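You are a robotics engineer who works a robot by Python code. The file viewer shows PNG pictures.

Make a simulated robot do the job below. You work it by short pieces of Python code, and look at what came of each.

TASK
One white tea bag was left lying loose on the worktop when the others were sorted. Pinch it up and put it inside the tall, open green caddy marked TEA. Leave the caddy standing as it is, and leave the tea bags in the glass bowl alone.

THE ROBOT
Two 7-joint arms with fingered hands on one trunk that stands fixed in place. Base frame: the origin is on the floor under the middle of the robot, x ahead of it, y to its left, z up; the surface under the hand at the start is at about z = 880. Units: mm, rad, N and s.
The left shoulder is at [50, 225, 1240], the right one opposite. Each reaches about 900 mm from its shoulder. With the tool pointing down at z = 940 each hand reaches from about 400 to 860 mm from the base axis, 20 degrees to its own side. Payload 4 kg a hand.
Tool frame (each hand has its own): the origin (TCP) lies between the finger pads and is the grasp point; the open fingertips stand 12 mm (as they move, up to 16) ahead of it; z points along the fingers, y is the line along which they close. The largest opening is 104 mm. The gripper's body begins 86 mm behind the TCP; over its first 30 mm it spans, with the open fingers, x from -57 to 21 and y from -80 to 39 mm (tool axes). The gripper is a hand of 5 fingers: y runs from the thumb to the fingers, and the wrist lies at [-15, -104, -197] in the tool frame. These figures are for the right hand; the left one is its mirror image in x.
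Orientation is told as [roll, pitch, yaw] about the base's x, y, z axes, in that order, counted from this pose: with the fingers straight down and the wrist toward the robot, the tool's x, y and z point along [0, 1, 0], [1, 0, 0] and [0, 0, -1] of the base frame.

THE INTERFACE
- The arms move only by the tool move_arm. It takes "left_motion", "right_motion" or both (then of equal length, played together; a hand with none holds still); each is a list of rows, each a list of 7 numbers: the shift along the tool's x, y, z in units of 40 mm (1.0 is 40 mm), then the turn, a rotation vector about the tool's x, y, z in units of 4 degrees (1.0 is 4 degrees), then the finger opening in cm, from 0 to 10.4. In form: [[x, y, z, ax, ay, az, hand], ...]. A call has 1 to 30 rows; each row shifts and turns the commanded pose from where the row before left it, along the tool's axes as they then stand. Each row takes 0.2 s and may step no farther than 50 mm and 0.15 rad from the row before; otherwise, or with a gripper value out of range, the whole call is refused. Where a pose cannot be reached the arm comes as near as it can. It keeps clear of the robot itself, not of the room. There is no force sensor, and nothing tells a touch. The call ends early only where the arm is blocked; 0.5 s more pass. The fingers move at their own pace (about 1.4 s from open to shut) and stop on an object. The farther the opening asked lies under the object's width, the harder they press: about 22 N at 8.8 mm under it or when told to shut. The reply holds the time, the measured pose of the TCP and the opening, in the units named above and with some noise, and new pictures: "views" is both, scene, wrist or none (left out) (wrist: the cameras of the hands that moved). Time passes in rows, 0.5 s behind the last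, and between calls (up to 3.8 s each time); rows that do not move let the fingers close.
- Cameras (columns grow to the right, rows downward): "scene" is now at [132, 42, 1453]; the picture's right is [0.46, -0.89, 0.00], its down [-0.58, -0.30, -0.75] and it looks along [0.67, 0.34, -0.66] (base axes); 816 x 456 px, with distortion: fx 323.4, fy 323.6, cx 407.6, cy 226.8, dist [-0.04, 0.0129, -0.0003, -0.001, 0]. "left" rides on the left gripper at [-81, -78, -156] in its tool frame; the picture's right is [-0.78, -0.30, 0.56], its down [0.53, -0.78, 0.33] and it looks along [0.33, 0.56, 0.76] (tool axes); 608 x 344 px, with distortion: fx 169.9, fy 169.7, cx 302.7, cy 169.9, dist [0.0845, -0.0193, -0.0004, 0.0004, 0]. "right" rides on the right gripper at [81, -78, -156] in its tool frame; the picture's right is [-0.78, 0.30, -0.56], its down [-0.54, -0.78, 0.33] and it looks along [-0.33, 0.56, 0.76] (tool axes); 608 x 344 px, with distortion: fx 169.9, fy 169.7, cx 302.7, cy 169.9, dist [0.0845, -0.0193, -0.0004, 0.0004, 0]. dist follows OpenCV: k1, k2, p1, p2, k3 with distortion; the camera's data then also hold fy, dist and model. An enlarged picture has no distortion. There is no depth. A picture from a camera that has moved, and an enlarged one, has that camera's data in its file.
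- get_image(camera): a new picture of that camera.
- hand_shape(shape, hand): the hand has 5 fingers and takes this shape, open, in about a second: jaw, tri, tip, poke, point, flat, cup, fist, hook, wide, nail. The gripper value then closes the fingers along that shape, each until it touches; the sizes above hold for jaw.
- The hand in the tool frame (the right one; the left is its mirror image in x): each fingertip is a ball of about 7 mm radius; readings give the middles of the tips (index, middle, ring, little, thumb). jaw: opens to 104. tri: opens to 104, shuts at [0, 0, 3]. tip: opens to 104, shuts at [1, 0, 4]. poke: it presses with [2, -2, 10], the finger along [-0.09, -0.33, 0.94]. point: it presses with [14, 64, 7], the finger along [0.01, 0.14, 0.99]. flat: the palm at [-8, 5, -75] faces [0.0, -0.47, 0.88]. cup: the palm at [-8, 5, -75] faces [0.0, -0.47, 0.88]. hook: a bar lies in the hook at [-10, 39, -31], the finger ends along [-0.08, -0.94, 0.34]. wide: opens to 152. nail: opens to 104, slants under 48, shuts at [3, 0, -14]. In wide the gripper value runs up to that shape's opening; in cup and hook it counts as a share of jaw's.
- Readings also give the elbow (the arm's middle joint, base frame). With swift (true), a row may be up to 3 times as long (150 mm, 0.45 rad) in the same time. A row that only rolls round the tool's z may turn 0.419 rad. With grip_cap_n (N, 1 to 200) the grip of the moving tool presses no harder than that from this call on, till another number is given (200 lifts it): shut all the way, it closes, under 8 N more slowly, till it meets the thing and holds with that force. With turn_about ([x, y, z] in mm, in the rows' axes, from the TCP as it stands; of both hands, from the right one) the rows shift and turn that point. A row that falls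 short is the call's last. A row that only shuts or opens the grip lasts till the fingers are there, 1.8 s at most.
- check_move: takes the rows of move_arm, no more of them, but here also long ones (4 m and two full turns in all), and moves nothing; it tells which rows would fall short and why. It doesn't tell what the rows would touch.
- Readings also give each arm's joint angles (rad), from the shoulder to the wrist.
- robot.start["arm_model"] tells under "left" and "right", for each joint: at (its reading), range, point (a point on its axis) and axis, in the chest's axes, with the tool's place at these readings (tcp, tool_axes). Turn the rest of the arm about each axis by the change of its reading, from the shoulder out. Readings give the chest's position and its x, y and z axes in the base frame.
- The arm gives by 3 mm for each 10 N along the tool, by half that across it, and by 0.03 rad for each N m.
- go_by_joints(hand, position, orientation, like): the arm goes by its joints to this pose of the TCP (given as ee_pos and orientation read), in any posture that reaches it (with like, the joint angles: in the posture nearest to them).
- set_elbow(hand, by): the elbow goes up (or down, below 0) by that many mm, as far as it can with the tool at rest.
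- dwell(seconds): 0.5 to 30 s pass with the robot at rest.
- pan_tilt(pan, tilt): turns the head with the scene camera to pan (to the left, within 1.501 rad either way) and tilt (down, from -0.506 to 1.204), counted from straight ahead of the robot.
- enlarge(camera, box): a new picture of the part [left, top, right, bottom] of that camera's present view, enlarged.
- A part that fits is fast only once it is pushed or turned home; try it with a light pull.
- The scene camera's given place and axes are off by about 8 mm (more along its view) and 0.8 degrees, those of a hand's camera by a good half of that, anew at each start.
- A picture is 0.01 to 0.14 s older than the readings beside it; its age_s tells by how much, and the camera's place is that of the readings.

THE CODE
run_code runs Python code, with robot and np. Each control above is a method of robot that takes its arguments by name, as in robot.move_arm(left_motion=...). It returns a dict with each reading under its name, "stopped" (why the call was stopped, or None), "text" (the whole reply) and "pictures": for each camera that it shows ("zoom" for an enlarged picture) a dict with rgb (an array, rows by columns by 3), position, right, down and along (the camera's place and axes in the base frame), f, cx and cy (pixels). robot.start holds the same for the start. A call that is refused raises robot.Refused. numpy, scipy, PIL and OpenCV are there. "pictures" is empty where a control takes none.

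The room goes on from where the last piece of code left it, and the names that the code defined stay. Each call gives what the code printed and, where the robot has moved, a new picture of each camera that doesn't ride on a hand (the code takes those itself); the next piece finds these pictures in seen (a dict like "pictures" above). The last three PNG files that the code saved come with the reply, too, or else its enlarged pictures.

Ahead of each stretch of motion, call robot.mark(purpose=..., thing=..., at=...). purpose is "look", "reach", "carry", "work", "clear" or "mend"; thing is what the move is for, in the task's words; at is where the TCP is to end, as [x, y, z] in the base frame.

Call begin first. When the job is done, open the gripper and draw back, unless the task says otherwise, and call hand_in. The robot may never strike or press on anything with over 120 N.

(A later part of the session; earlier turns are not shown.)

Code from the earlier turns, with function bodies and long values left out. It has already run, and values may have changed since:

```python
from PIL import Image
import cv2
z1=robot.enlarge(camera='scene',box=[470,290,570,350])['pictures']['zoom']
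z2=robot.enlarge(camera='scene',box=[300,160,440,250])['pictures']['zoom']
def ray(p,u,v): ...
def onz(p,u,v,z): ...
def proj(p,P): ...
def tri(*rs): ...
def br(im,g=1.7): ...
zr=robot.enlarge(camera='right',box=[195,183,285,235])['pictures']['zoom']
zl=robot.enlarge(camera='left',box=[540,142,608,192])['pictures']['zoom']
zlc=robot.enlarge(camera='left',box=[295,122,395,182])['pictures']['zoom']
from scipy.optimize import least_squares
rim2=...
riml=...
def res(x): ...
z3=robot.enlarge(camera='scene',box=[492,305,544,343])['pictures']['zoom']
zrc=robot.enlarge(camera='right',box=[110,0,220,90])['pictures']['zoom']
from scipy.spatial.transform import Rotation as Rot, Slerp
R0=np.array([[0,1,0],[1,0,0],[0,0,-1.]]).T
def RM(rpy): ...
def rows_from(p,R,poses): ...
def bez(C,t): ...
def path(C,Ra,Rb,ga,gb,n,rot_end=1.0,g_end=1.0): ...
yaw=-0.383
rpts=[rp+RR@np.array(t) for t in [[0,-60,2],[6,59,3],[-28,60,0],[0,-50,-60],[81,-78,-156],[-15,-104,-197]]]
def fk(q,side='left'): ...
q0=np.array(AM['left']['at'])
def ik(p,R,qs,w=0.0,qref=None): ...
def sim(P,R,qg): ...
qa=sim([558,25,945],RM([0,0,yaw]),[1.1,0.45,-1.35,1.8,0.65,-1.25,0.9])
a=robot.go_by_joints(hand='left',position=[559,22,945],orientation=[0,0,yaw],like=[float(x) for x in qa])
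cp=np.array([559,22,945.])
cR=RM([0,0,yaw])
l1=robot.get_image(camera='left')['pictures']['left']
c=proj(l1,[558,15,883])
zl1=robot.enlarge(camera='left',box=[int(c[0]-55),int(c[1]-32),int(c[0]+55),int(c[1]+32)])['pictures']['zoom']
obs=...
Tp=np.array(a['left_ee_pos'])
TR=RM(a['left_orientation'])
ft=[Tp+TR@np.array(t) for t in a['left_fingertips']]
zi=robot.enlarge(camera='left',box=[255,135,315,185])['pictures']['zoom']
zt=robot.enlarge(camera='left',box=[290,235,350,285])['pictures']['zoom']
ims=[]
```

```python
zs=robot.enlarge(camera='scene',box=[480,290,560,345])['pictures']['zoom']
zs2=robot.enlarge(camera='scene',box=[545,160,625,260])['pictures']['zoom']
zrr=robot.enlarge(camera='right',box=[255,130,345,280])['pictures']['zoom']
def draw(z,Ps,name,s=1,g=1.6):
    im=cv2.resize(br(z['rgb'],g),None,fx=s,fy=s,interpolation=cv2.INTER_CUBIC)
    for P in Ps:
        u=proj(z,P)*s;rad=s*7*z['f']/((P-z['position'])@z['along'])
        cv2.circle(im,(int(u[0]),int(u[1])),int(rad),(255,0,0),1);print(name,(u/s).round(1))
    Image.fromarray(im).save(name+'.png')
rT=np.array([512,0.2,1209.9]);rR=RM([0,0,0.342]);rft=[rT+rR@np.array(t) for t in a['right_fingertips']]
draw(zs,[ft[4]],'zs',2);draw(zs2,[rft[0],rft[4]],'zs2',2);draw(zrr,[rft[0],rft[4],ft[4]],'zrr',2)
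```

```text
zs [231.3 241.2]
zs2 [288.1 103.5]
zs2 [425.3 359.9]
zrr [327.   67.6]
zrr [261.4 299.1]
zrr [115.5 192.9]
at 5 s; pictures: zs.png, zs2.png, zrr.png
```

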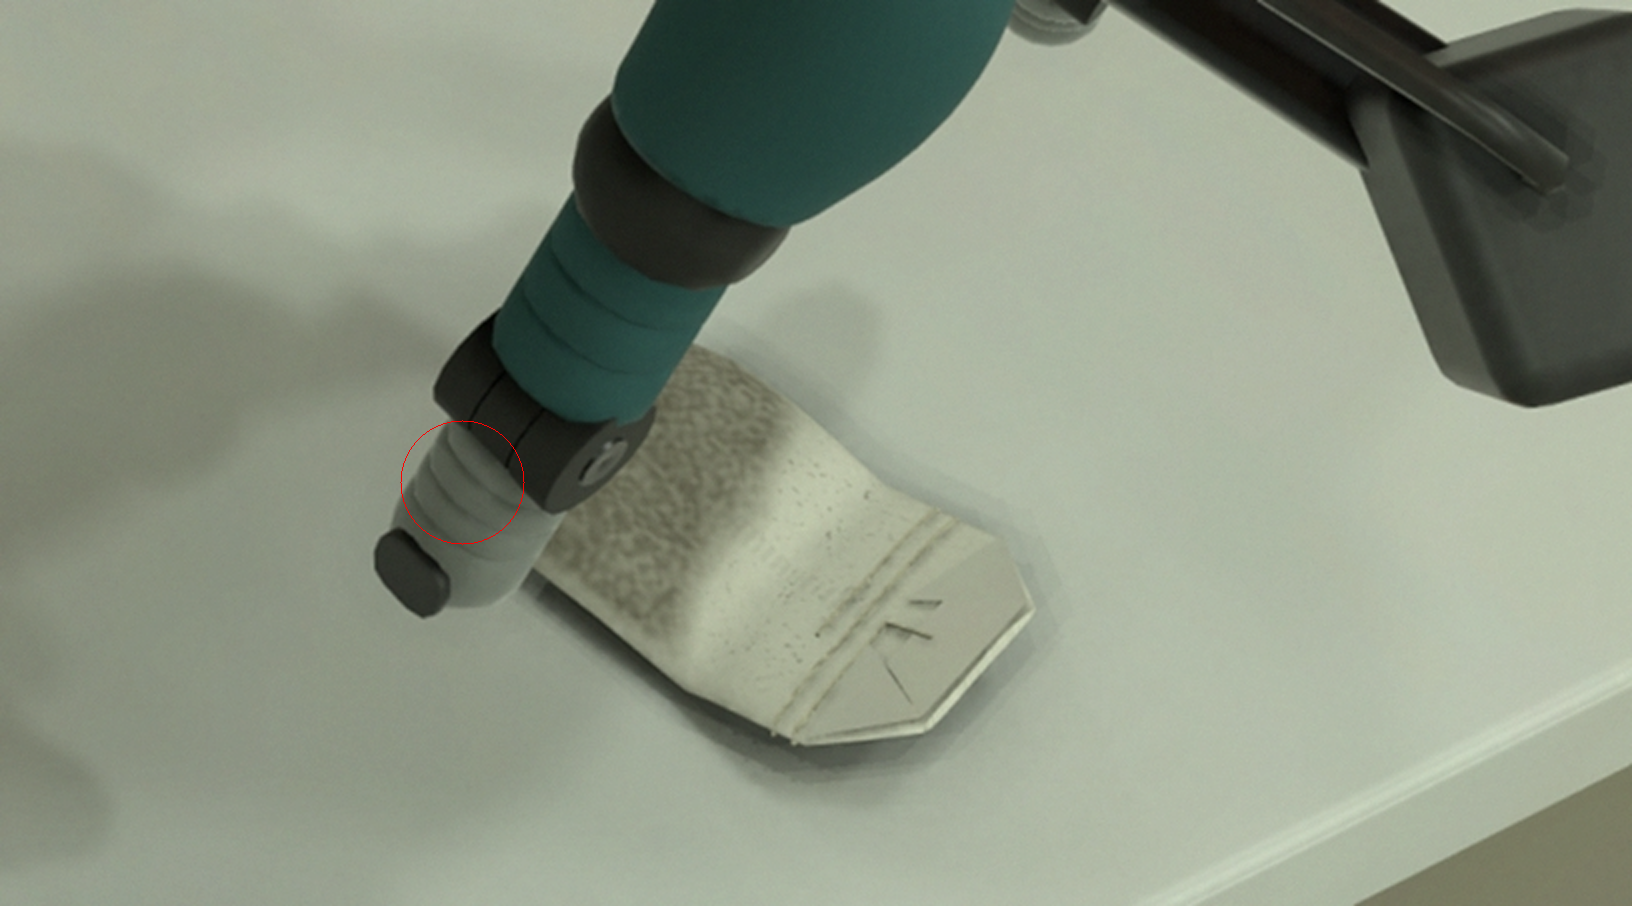

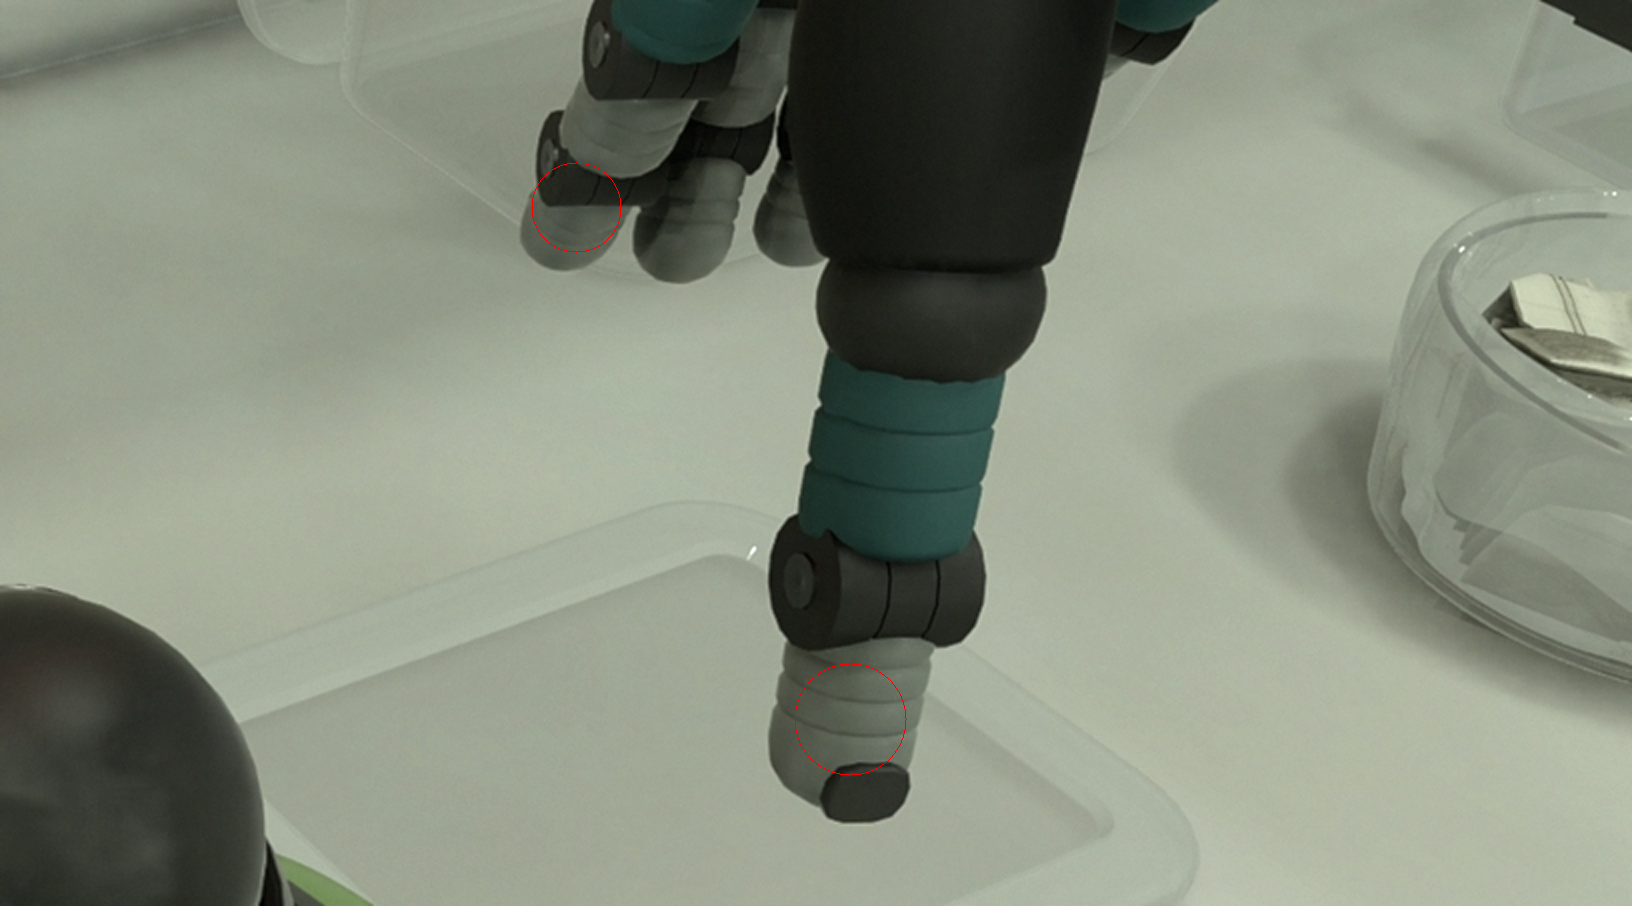

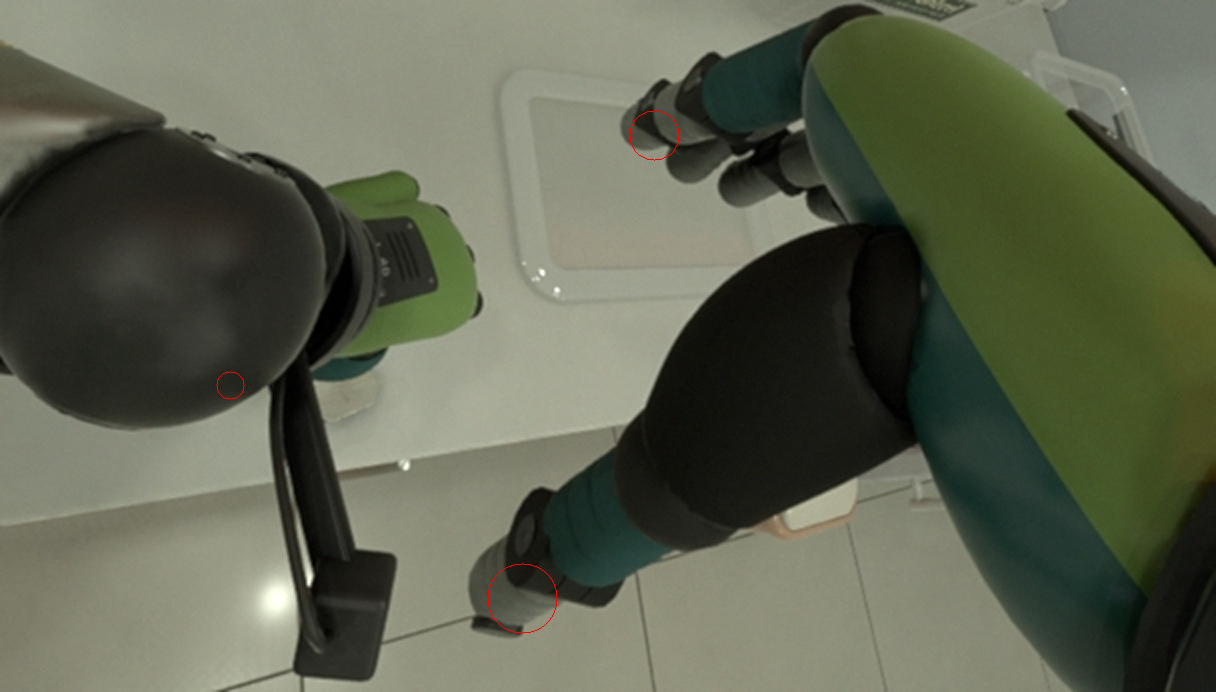

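```python
def camof(z):
    for n,L in(('scene',[z1,z2,zs,zs2,z3]),('right',[zr,zrr,zrc]),('left',[zl,zlc,zl1,zi,zt]+extra_left)):
        if any(z is y for y in L):return n
extra_left=[]
def adj(z,x):
    B=np.array([z['right'],z['down'],z['along']],float).T
    B2=B@Rot.from_rotvec(x[3:]).as_matrix()
    d=dict(z);d['position']=z['position']+B@x[:3];d['right'],d['down'],d['along']=B2.T;return d
known=[(zs,ft[4],463/2,537/2),(zs2,rft[0],566/2,225/2),(zs2,rft[4],838/2,742/2),(zrr,rft[0],646/2,126/2),(zrr,rft[4],508/2,587/2),(zi,ft[0],662/2,375/2),(zt,ft[4],630/2,390/2)]
names=list(obs);ci={'scene':0,'right':6,'left':12}
def offs(z,P,u,v):
    q=P-z['position'];dep=q@z['along'];return (proj(z,P)-[u,v])*dep/z['f']
def BA():
    def f(x):
        r=[]
        for n,(sp,sr) in {'scene':(5,0.008),'right':(3,0.005),'left':(3,0.005)}.items():
            i=ci[n];r+=list(x[i:i+3]/sp)+list(x[i+3:i+6]/sr)
        for z,P,u,v in known:
            i=ci[camof(z)];r+=list(offs(adj(z,x[i:i+6]),P,u,v)/1.0)
        for k,n in enumerate(names):
            P=x[18+3*k:21+3*k]
            for z,u,v in obs[n]:
                i=ci[camof(z)];r+=list(offs(adj(z,x[i:i+6]),P,u,v)/(1.5 if z is zl else 1.0))
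        return np.array(r)
    x0=np.r_[np.zeros(18),np.concatenate([tri(*[ray(*a) for a in obs[n]])[0] for n in names])]
    o=least_squares(f,x0,x_scale=np.r_[[1,1,1,.002,.002,.002]*3,np.ones(3*len(names))])
    sd=np.sqrt(np.diag(np.linalg.inv(o.jac.T@o.jac)))
    print('rms',np.sqrt(np.mean(o.fun**2)),np.abs(o.fun).max());print(o.x[:18].reshape(3,6).round(4))
    PP={n:o.x[18+3*k:21+3*k] for k,n in enumerate(names)}
    for k,n in enumerate(names):print(n,PP[n].round(1),sd[18+3*k:21+3*k].round(1))
    return o.x,PP
X,PP=BA()
w=PP['A']-PP['B'];print(np.linalg.norm(w),np.arctan2(w[1],w[0]));w=PP['F']-PP['C'];print(np.linalg.norm(w),np.arctan2(w[1],w[0]))
ax=(PP['A']+PP['B']-PP['C']-PP['F'])/2;print(np.linalg.norm(ax),np.arctan2(ax[1],ax[0])-np.pi/2)
def A_(z): i=ci[camof(z)];return adj(z,X[i:i+6])
print('kink near',tri(ray(A_(z1),350,316),ray(A_(zl1),720/2,472/2),ray(A_(zl),452,254)))
print('kink far',tri(ray(A_(z1),436,220),ray(A_(zl1),583/2,165/2),ray(A_(zl),460,101)))
def res(x):
    r=[]
    for p,L in((A_(z2),rim2),(A_(zlc),riml),(A_(zrc),rimr)):
        for uv in L:
            P=onz(p,*uv,x[2]);r.append(np.hypot(*(P[:2]-x[:2]))-x[3])
    return r
rimr=[(183,15),(210,62),(260,105),(320,132),(370,138),(405,128),(417,105),(400,62),(350,20)]
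o=least_squares(res,[690,440,1000,50]);print('rim',o.x,np.abs(o.fun).max())
```

```text
rms 0.3682742219032213 1.3120757739561304
[[ 3.2832e+00  5.9360e-01  1.7568e+00  1.0500e-02 -2.3000e-03  2.2000e-03]
 [ 2.3953e+00  1.7970e+00  1.4770e-01 -3.0000e-03 -4.0000e-04 -1.6000e-03]
 [ 3.4015e+00  1.7662e+00  2.8172e+00 -1.4000e-03 -1.8000e-03 -1.8000e-03]]
A [585.2  29.6 884.3] [1.9 0.9 2.8]
B [547.5  44.7 884. ] [1.6 0.9 2.7]
C [530.1   1.5 890. ] [1.6 0.8 3. ]
D [535.2 -10.6 895.1] [2.  0.8 4. ]
E [558.8 -19.1 892.5] [2.4 0.8 4.2]
F [567.8 -14.1 892.2] [1.9 0.8 3.1]
40.60059587749206 -0.38300280093087286
40.907515835069404 -0.39337143962498217
47.3249708438349 -0.3816854850920455
kink near (array([536.19488376,  15.57045317, 881.98384502]), [0.8112890150518818, 0.40031336920056326, 0.46060583535531746])
kink far (array([5.74729211e+02, 8.71545436e-02, 8.84474326e+02]), [0.6590825155827256, 0.5286190939566329, 0.16218854117457188])
rim [ 684.46889849  431.99427612 1017.03581884   52.32461335] 3.9309114477989695
at 5 s; pictures: none, as the robot has not moved
```

```python
g=robot.get_image(camera='left');print({k:g[k] for k in g if k.startswith('left_')})
def go(poses,**kw):
    global cp,cR
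    r=robot.move_arm(left_motion=rows_from(cp,cR,poses),**kw)
    cp=np.array(poses[-1][0],float);cR=poses[-1][1]
    print('stopped',r['stopped'],'t',r['time'],r['left_ee_pos'],r['left_orientation'],'gap',r['left_finger_gap'],r['left_fingertips'][0],r['left_fingertips'][4],r['left_joint angles'])
    return r
Rg=RM([0,0,yaw]);G=np.array([560.6,21.2])
robot.mark(purpose='reach',thing='loose white tea bag',at=[560.6,21.2,899])
a2=go([(np.r_[cp[:2]+(G-cp[:2])*k,z],Rg,o) for k,z,o in[(0.3,940,8.8),(0.7,930,7.2),(1,918,5.8),(1,908,5.0),(1,902,5.0),(1,899,5.0)]],views='wrist')
def look(name,P,hw=50,hh=29,g=1.5,cam='left'):
    p=robot.get_image(camera=cam)['pictures'][cam];c=proj(p,P)
    z=robot.enlarge(camera=cam,box=[int(c[0]-hw),int(c[1]-hh),int(c[0]+hw),int(c[1]+hh)])['pictures']['zoom']
    Image.fromarray(br(z['rgb'],g)).resize((z['rgb'].shape[1]*2,z['rgb'].shape[0]*2),Image.LANCZOS).save(name+'.png');return z
zl2=look('zl2',[557,18,888],65,40);extra_left.append(zl2)
zs3=look('zs3',[557,18,895],40,24,cam='scene')
```

```text
{}
stopped None t 6.9 [560.9, 21.4, 898.2] [0.004, 0.0, -0.382] gap 53.0 [-0.7, 26.8, -11.0] [0.6, -27.3, -11.0] [1.023, 0.483, -1.295, 1.744, 0.621, -1.204, 0.859]
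at 7 s; pictures: scene, zl2.png, zs3.png
```

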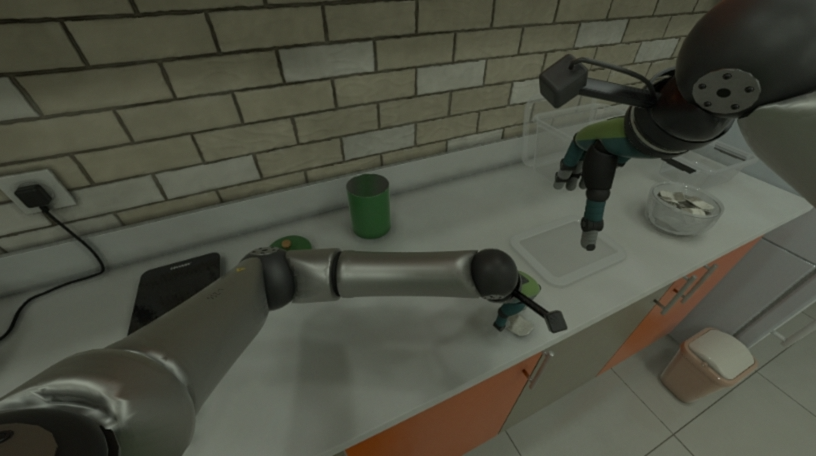

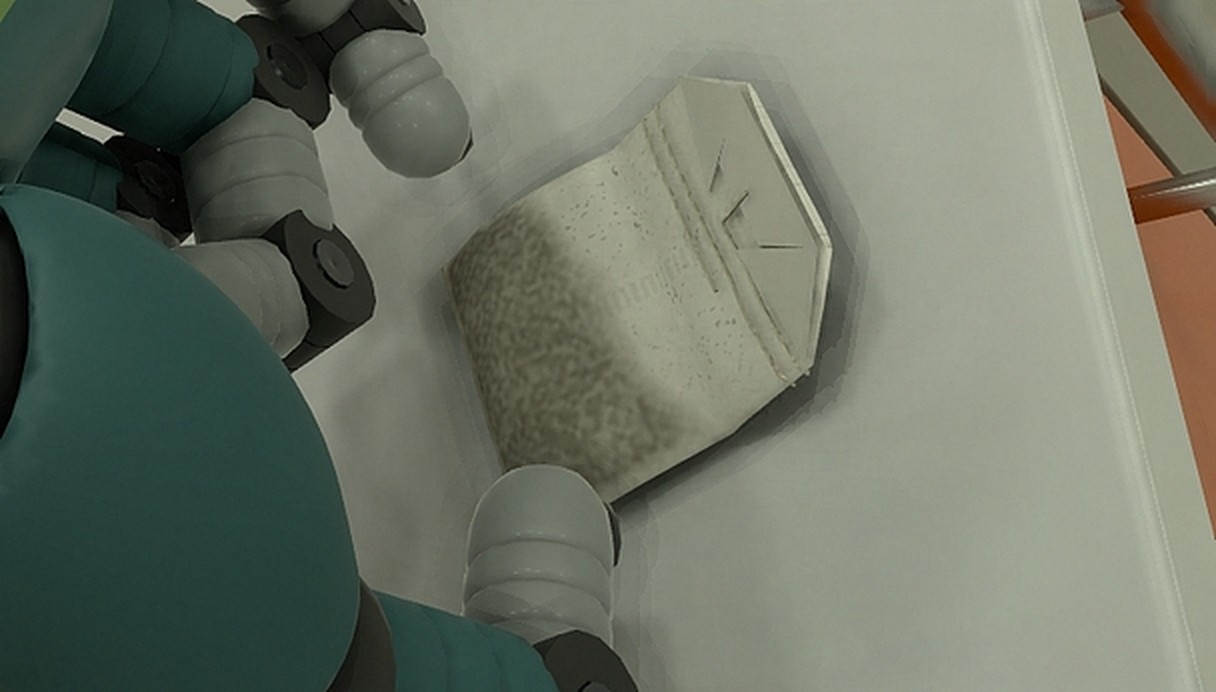

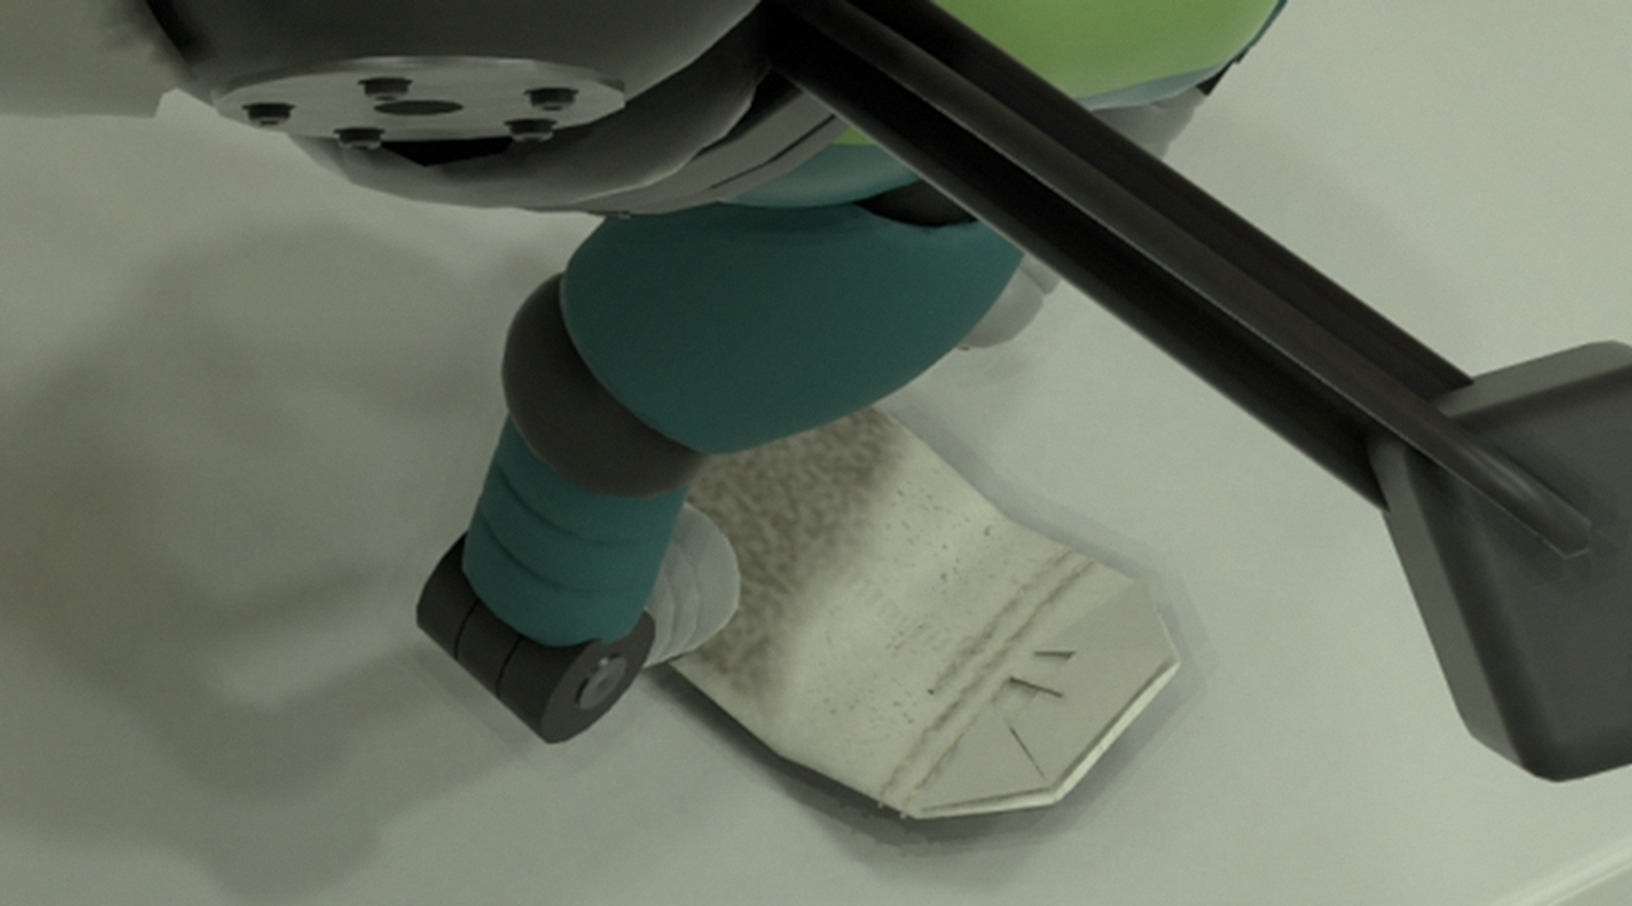

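```python
Tp2=np.array(a2['left_ee_pos']);TR2=RM(a2['left_orientation']);ft2=[Tp2+TR2@np.array(t) for t in a2['left_fingertips']]
print([f.round(1) for f in ft2])
ims=[]
for P in (ft2[0],ft2[4]):
    z=look('tmp',P,26,15);extra_left.append(z);z=A_(z)
    im=cv2.resize(br(z['rgb'],1.5),None,fx=2,fy=2,interpolation=cv2.INTER_CUBIC);u=proj(z,P)*2
    rad=2*7*z['f']/((P-z['position'])@z['along']);print(u,rad,z['f'])
    cv2.circle(im,(int(u[0]),int(u[1])),int(rad),(255,0,0),1);cv2.circle(im,(int(u[0]),int(u[1])),3,(255,0,0),-1);ims.append(im)
Image.fromarray(np.vstack(ims)).save('tips.png')
z=A_(zl2);im=cv2.resize(br(z['rgb'],1.5),None,fx=2,fy=2,interpolation=cv2.INTER_CUBIC)
for n in PP:
    u=proj(z,PP[n])*2;cv2.circle(im,(int(u[0]),int(u[1])),4,(255,0,0),-1);print(n,u.round(0),(TR2.T@(PP[n]-Tp2)).round(1))
for P in (ft2[0],ft2[4]):
    u=proj(z,[P[0],P[1],880])*2;cv2.circle(im,(int(u[0]),int(u[1])),5,(0,0,255),-1)
Image.fromarray(im).save('ov.png')
```

```text
[array([585.5,  10.7, 909.2]), array([560. ,  31.2, 946.1]), array([563.3,  47.3, 955.1]), array([567.2,  58.1, 961.2]), array([535.8,  32.1, 909.2])]
[549.34013315 326.96087836] 141.98150396301418 1955.4
[550.47319564 338.05733343] 171.50151483405085 1998.4
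A [444. 279.] [16.6 19.5 14. ]
B [528. 551.] [ 16.6 -21.1  14.3]
C [811. 377.] [-30.  -21.2   8.1]
D [828. 258.] [-39.3 -11.9   2.9]
E [750.  95.] [-38.4  13.2   5.6]
F [681.  88.] [-30.4  19.6   5.9]
at 7 s; pictures: tmp.png, tips.png, ov.png
```

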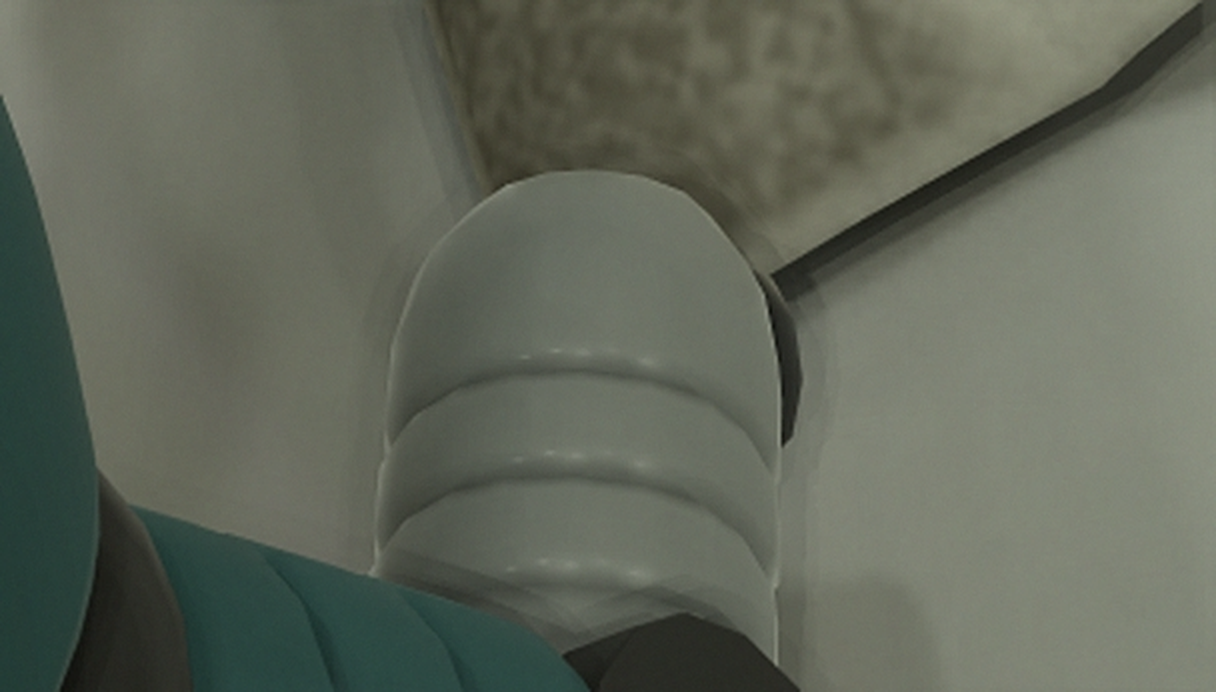

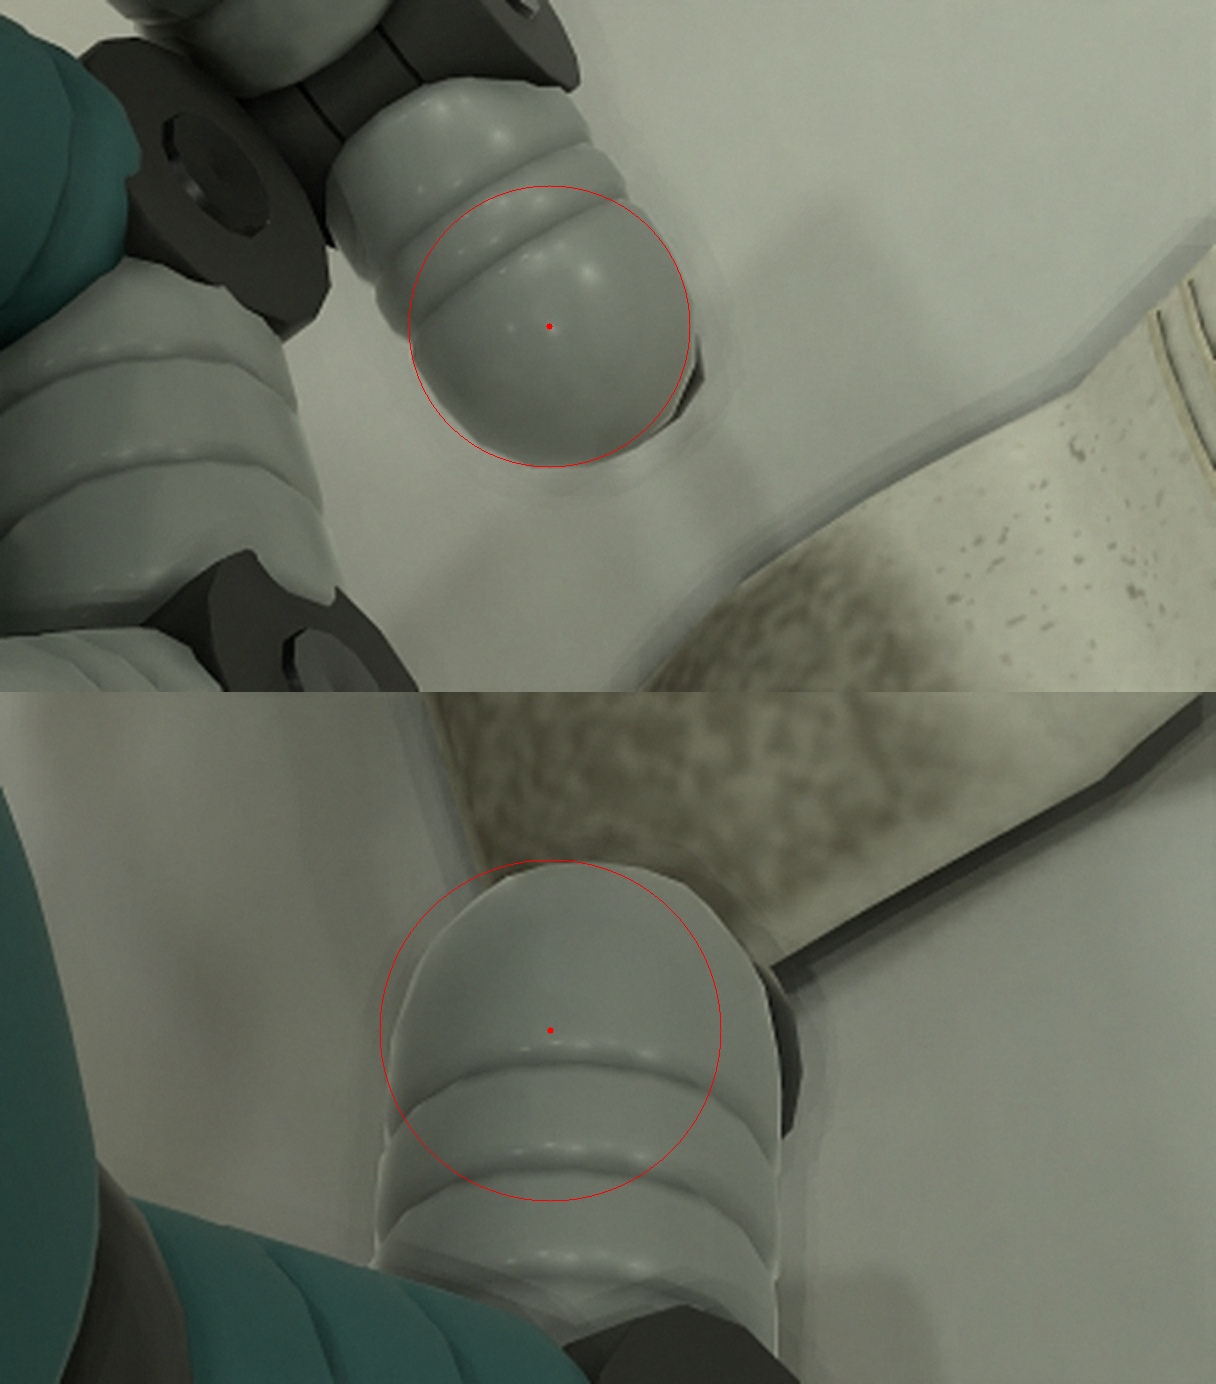

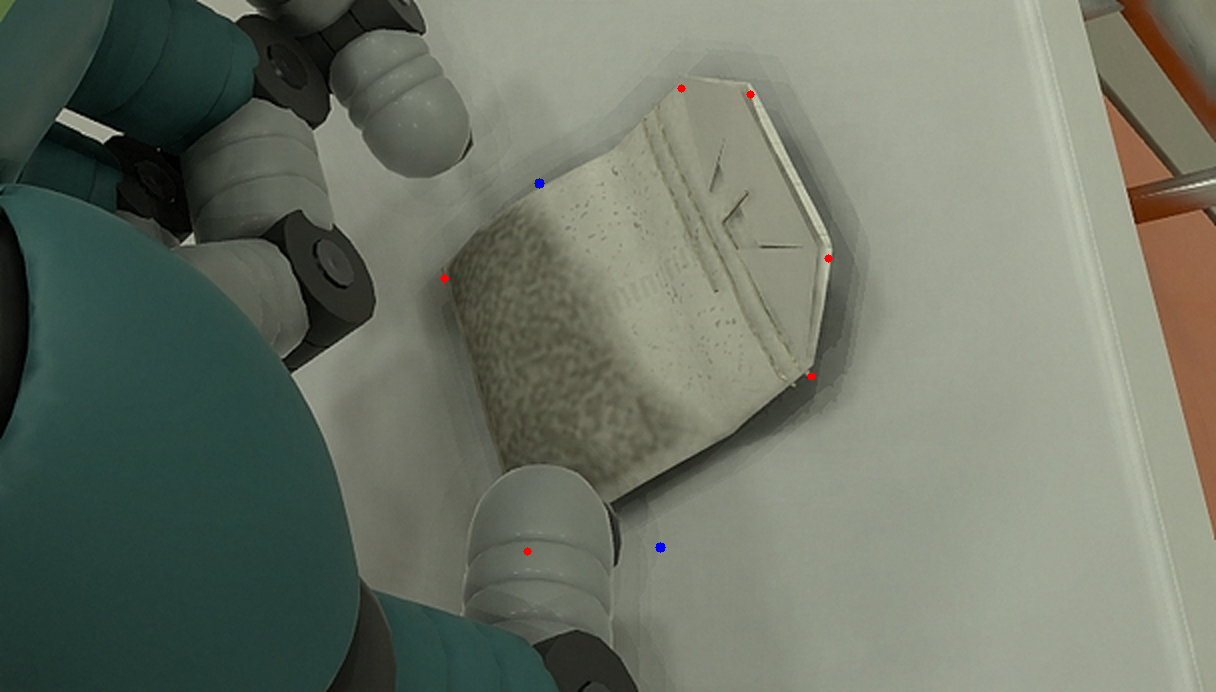

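```python
G=G+np.array([np.cos(yaw),np.sin(yaw)])*0.5
robot.mark(purpose='reach',thing='loose white tea bag',at=[float(G[0]),float(G[1]),879])
a3=go([(np.r_[G,z],Rg,o) for z,o in[(895,5.6),(889,5.6),(884,5.6),(881,5.6),(879,5.6)]],views='wrist')
zl3=look('zl3',[557,18,886],65,40);extra_left.append(zl3)
zs4=look('zs4',[557,18,890],40,24,cam='scene')
```

```text
stopped None t 8.4 [560.9, 20.8, 880.7] [0.004, 0.0, -0.382] gap 55.4 [0.4, 34.7, -7.8] [-0.2, -36.0, -8.4] [1.007, 0.478, -1.318, 1.716, 0.597, -1.168, 0.867]
at 8 s; pictures: scene, zl3.png, zs4.png
```

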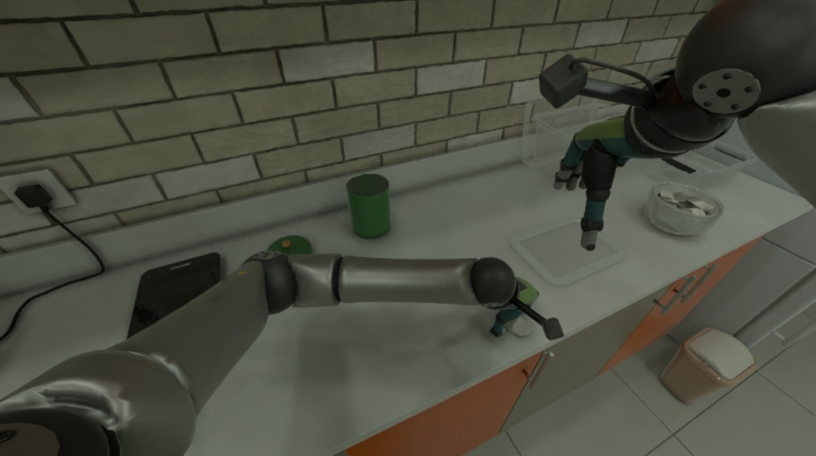

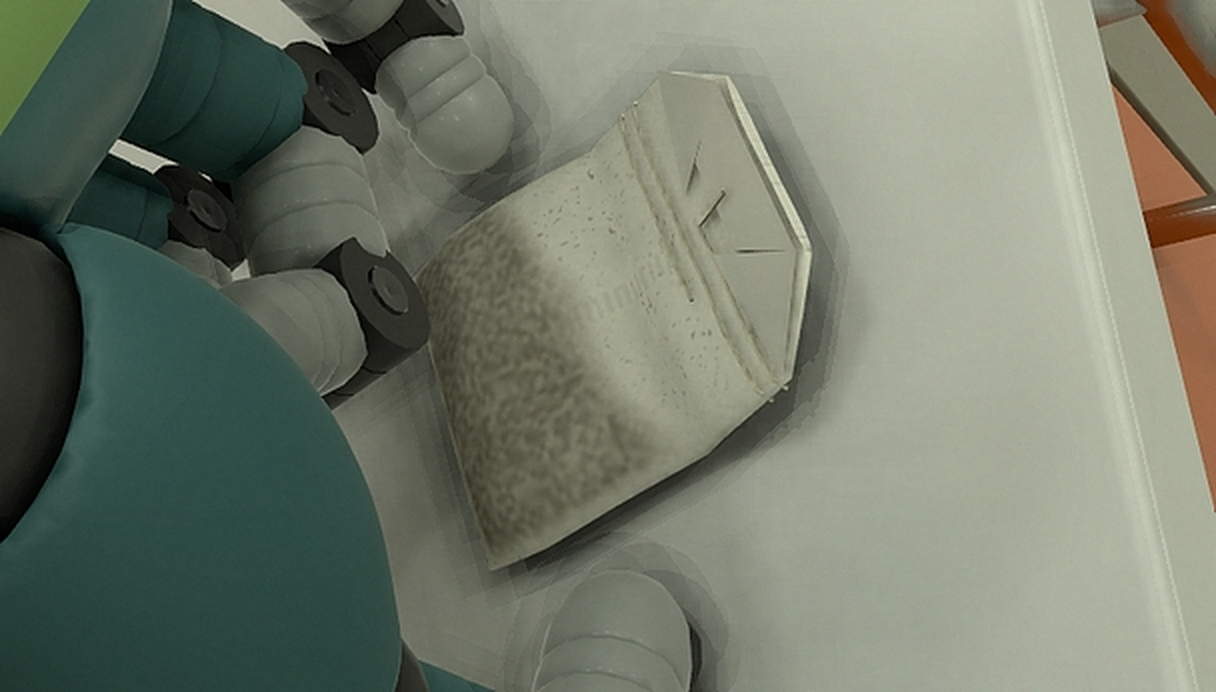

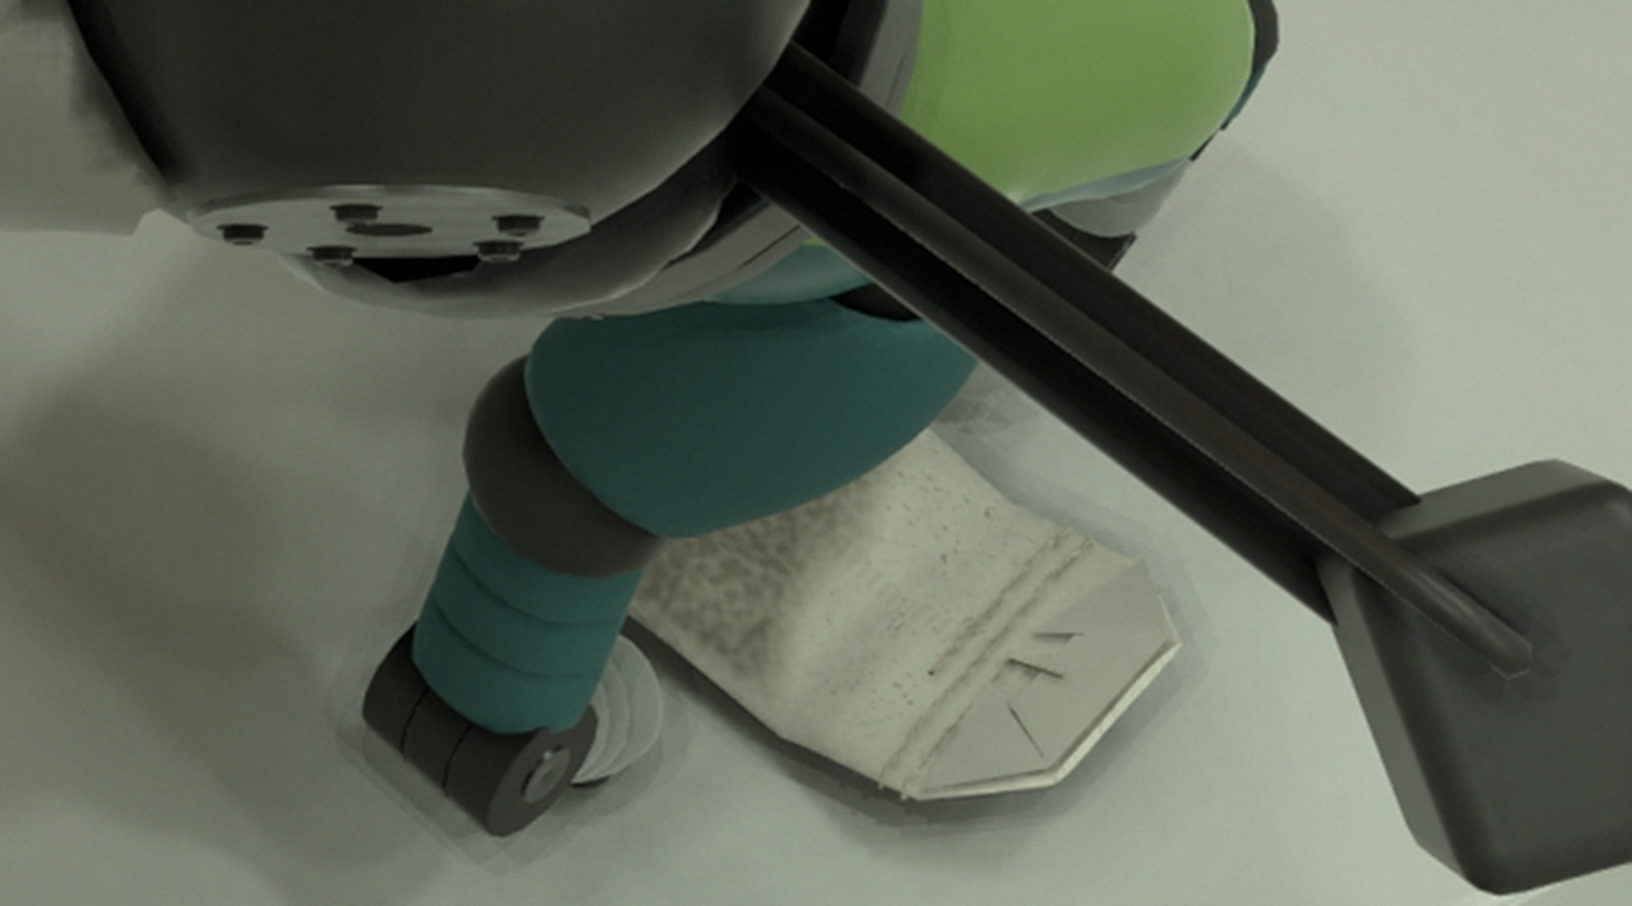

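```python
robot.mark(purpose='reach',thing='loose white tea bag',at=[float(G[0]),float(G[1]),879])
a4=go([(cp.copy(),Rg,0.0)],grip_cap_n=5,views='wrist')
zl4=look('zl4',[557,18,886],65,40);extra_left.append(zl4)
zs5=look('zs5',[557,18,890],40,24,cam='scene')
```

```text
stopped None t 9.1 [561.4, 20.4, 878.2] [0.004, 0.0, -0.382] gap 41.7 [-1.7, 26.6, -14.1] [-0.5, -27.9, -14.9] [1.004, 0.478, -1.319, 1.714, 0.595, -1.164, 0.869]
at 10 s; pictures: scene, zl4.png, zs5.png
```

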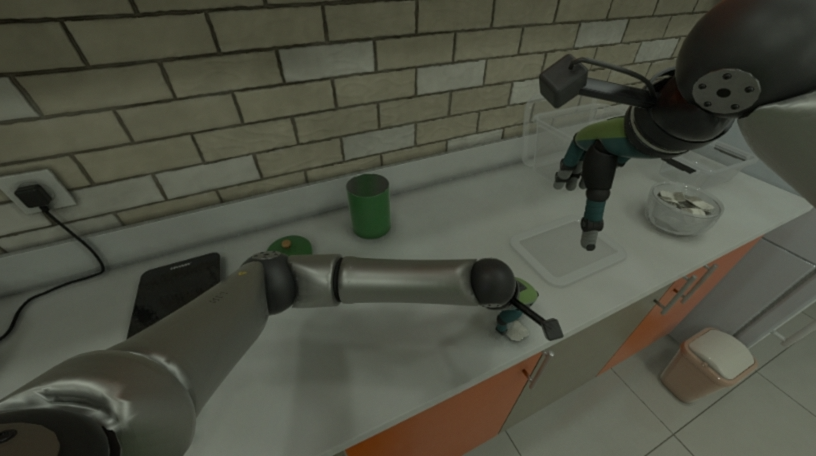

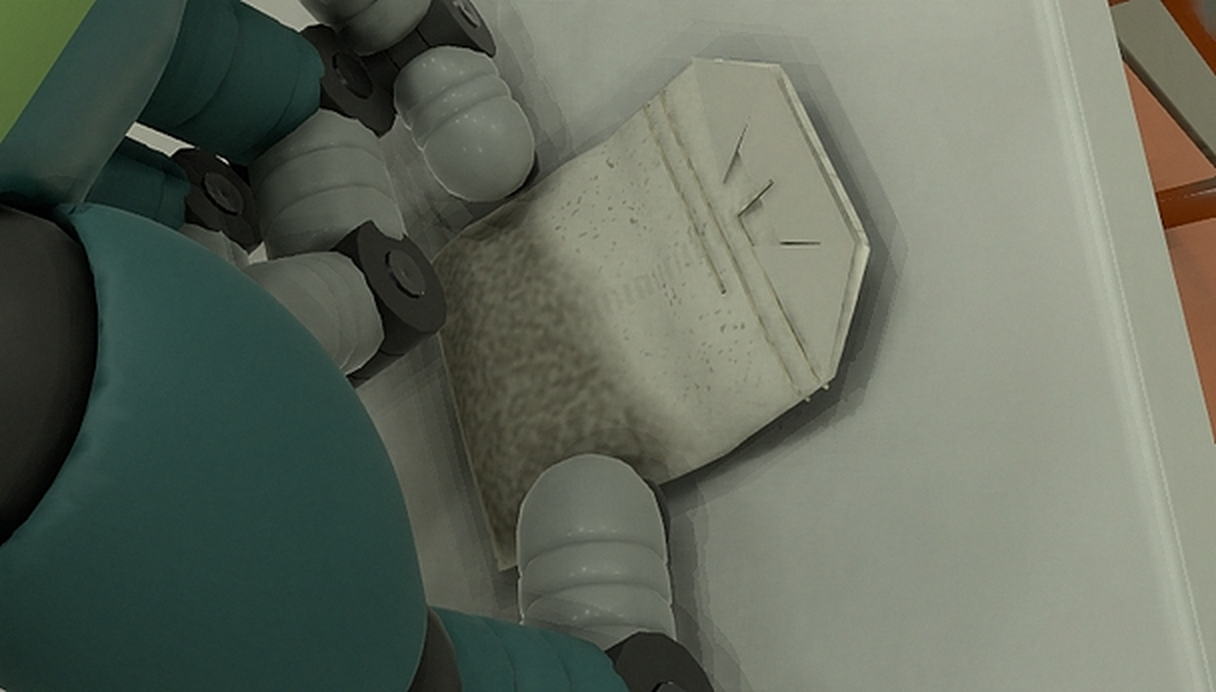

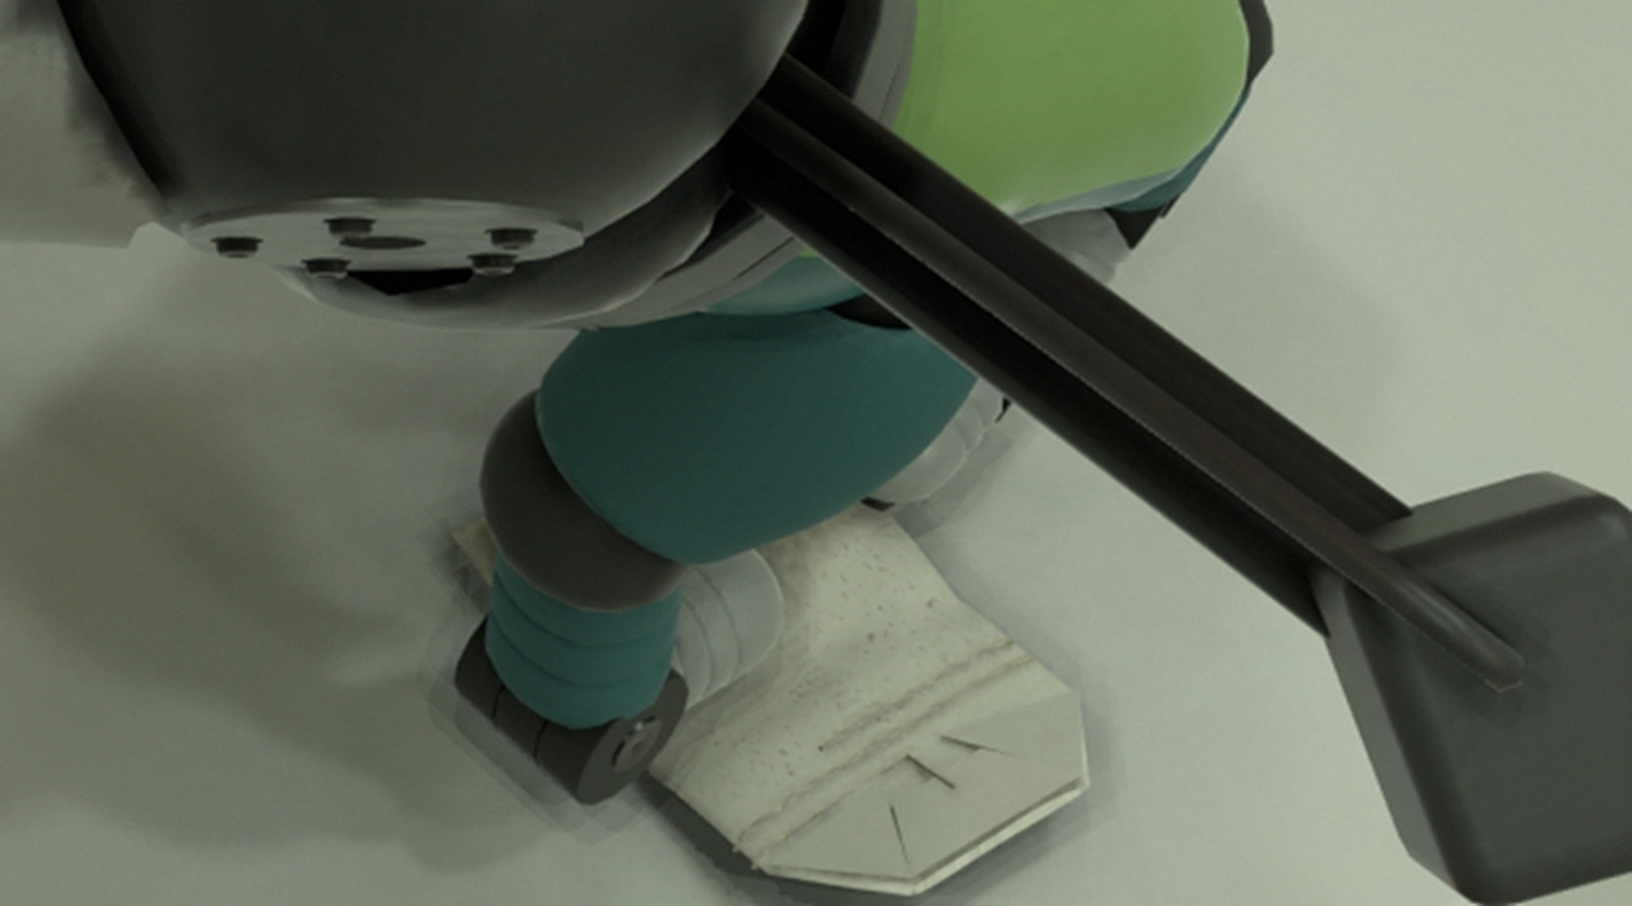

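```python
d=robot.dwell(seconds=0.5);print({k:d[k] for k in d if k.startswith('left_') or k=='time'})
zl5=look('zl5',[557,18,886],65,40);extra_left.append(zl5)
zs6=look('zs6',[557,18,890],40,24,cam='scene')
```

```text
{'time': 11.7, 'left_ee_pos': [561.4, 20.4, 878.6], 'left_orientation': [0.004, 0.0, -0.382], 'left_finger_gap': 0.0, 'left_shape': 'nail', 'left_fingertips': [[-3.6, 4.7, -12.0], [8.3, -4.1, -46.4], [25.4, -6.5, -56.5], [37.1, -8.5, -61.6], [-1.1, -6.6, -12.7]], 'left_joint angles': [1.004, 0.478, -1.319, 1.716, 0.595, -1.164, 0.869], 'left_elbow': [322.0, 367.6, 1074.3]}
at 12 s; pictures: scene, zl5.png, zs6.png
```

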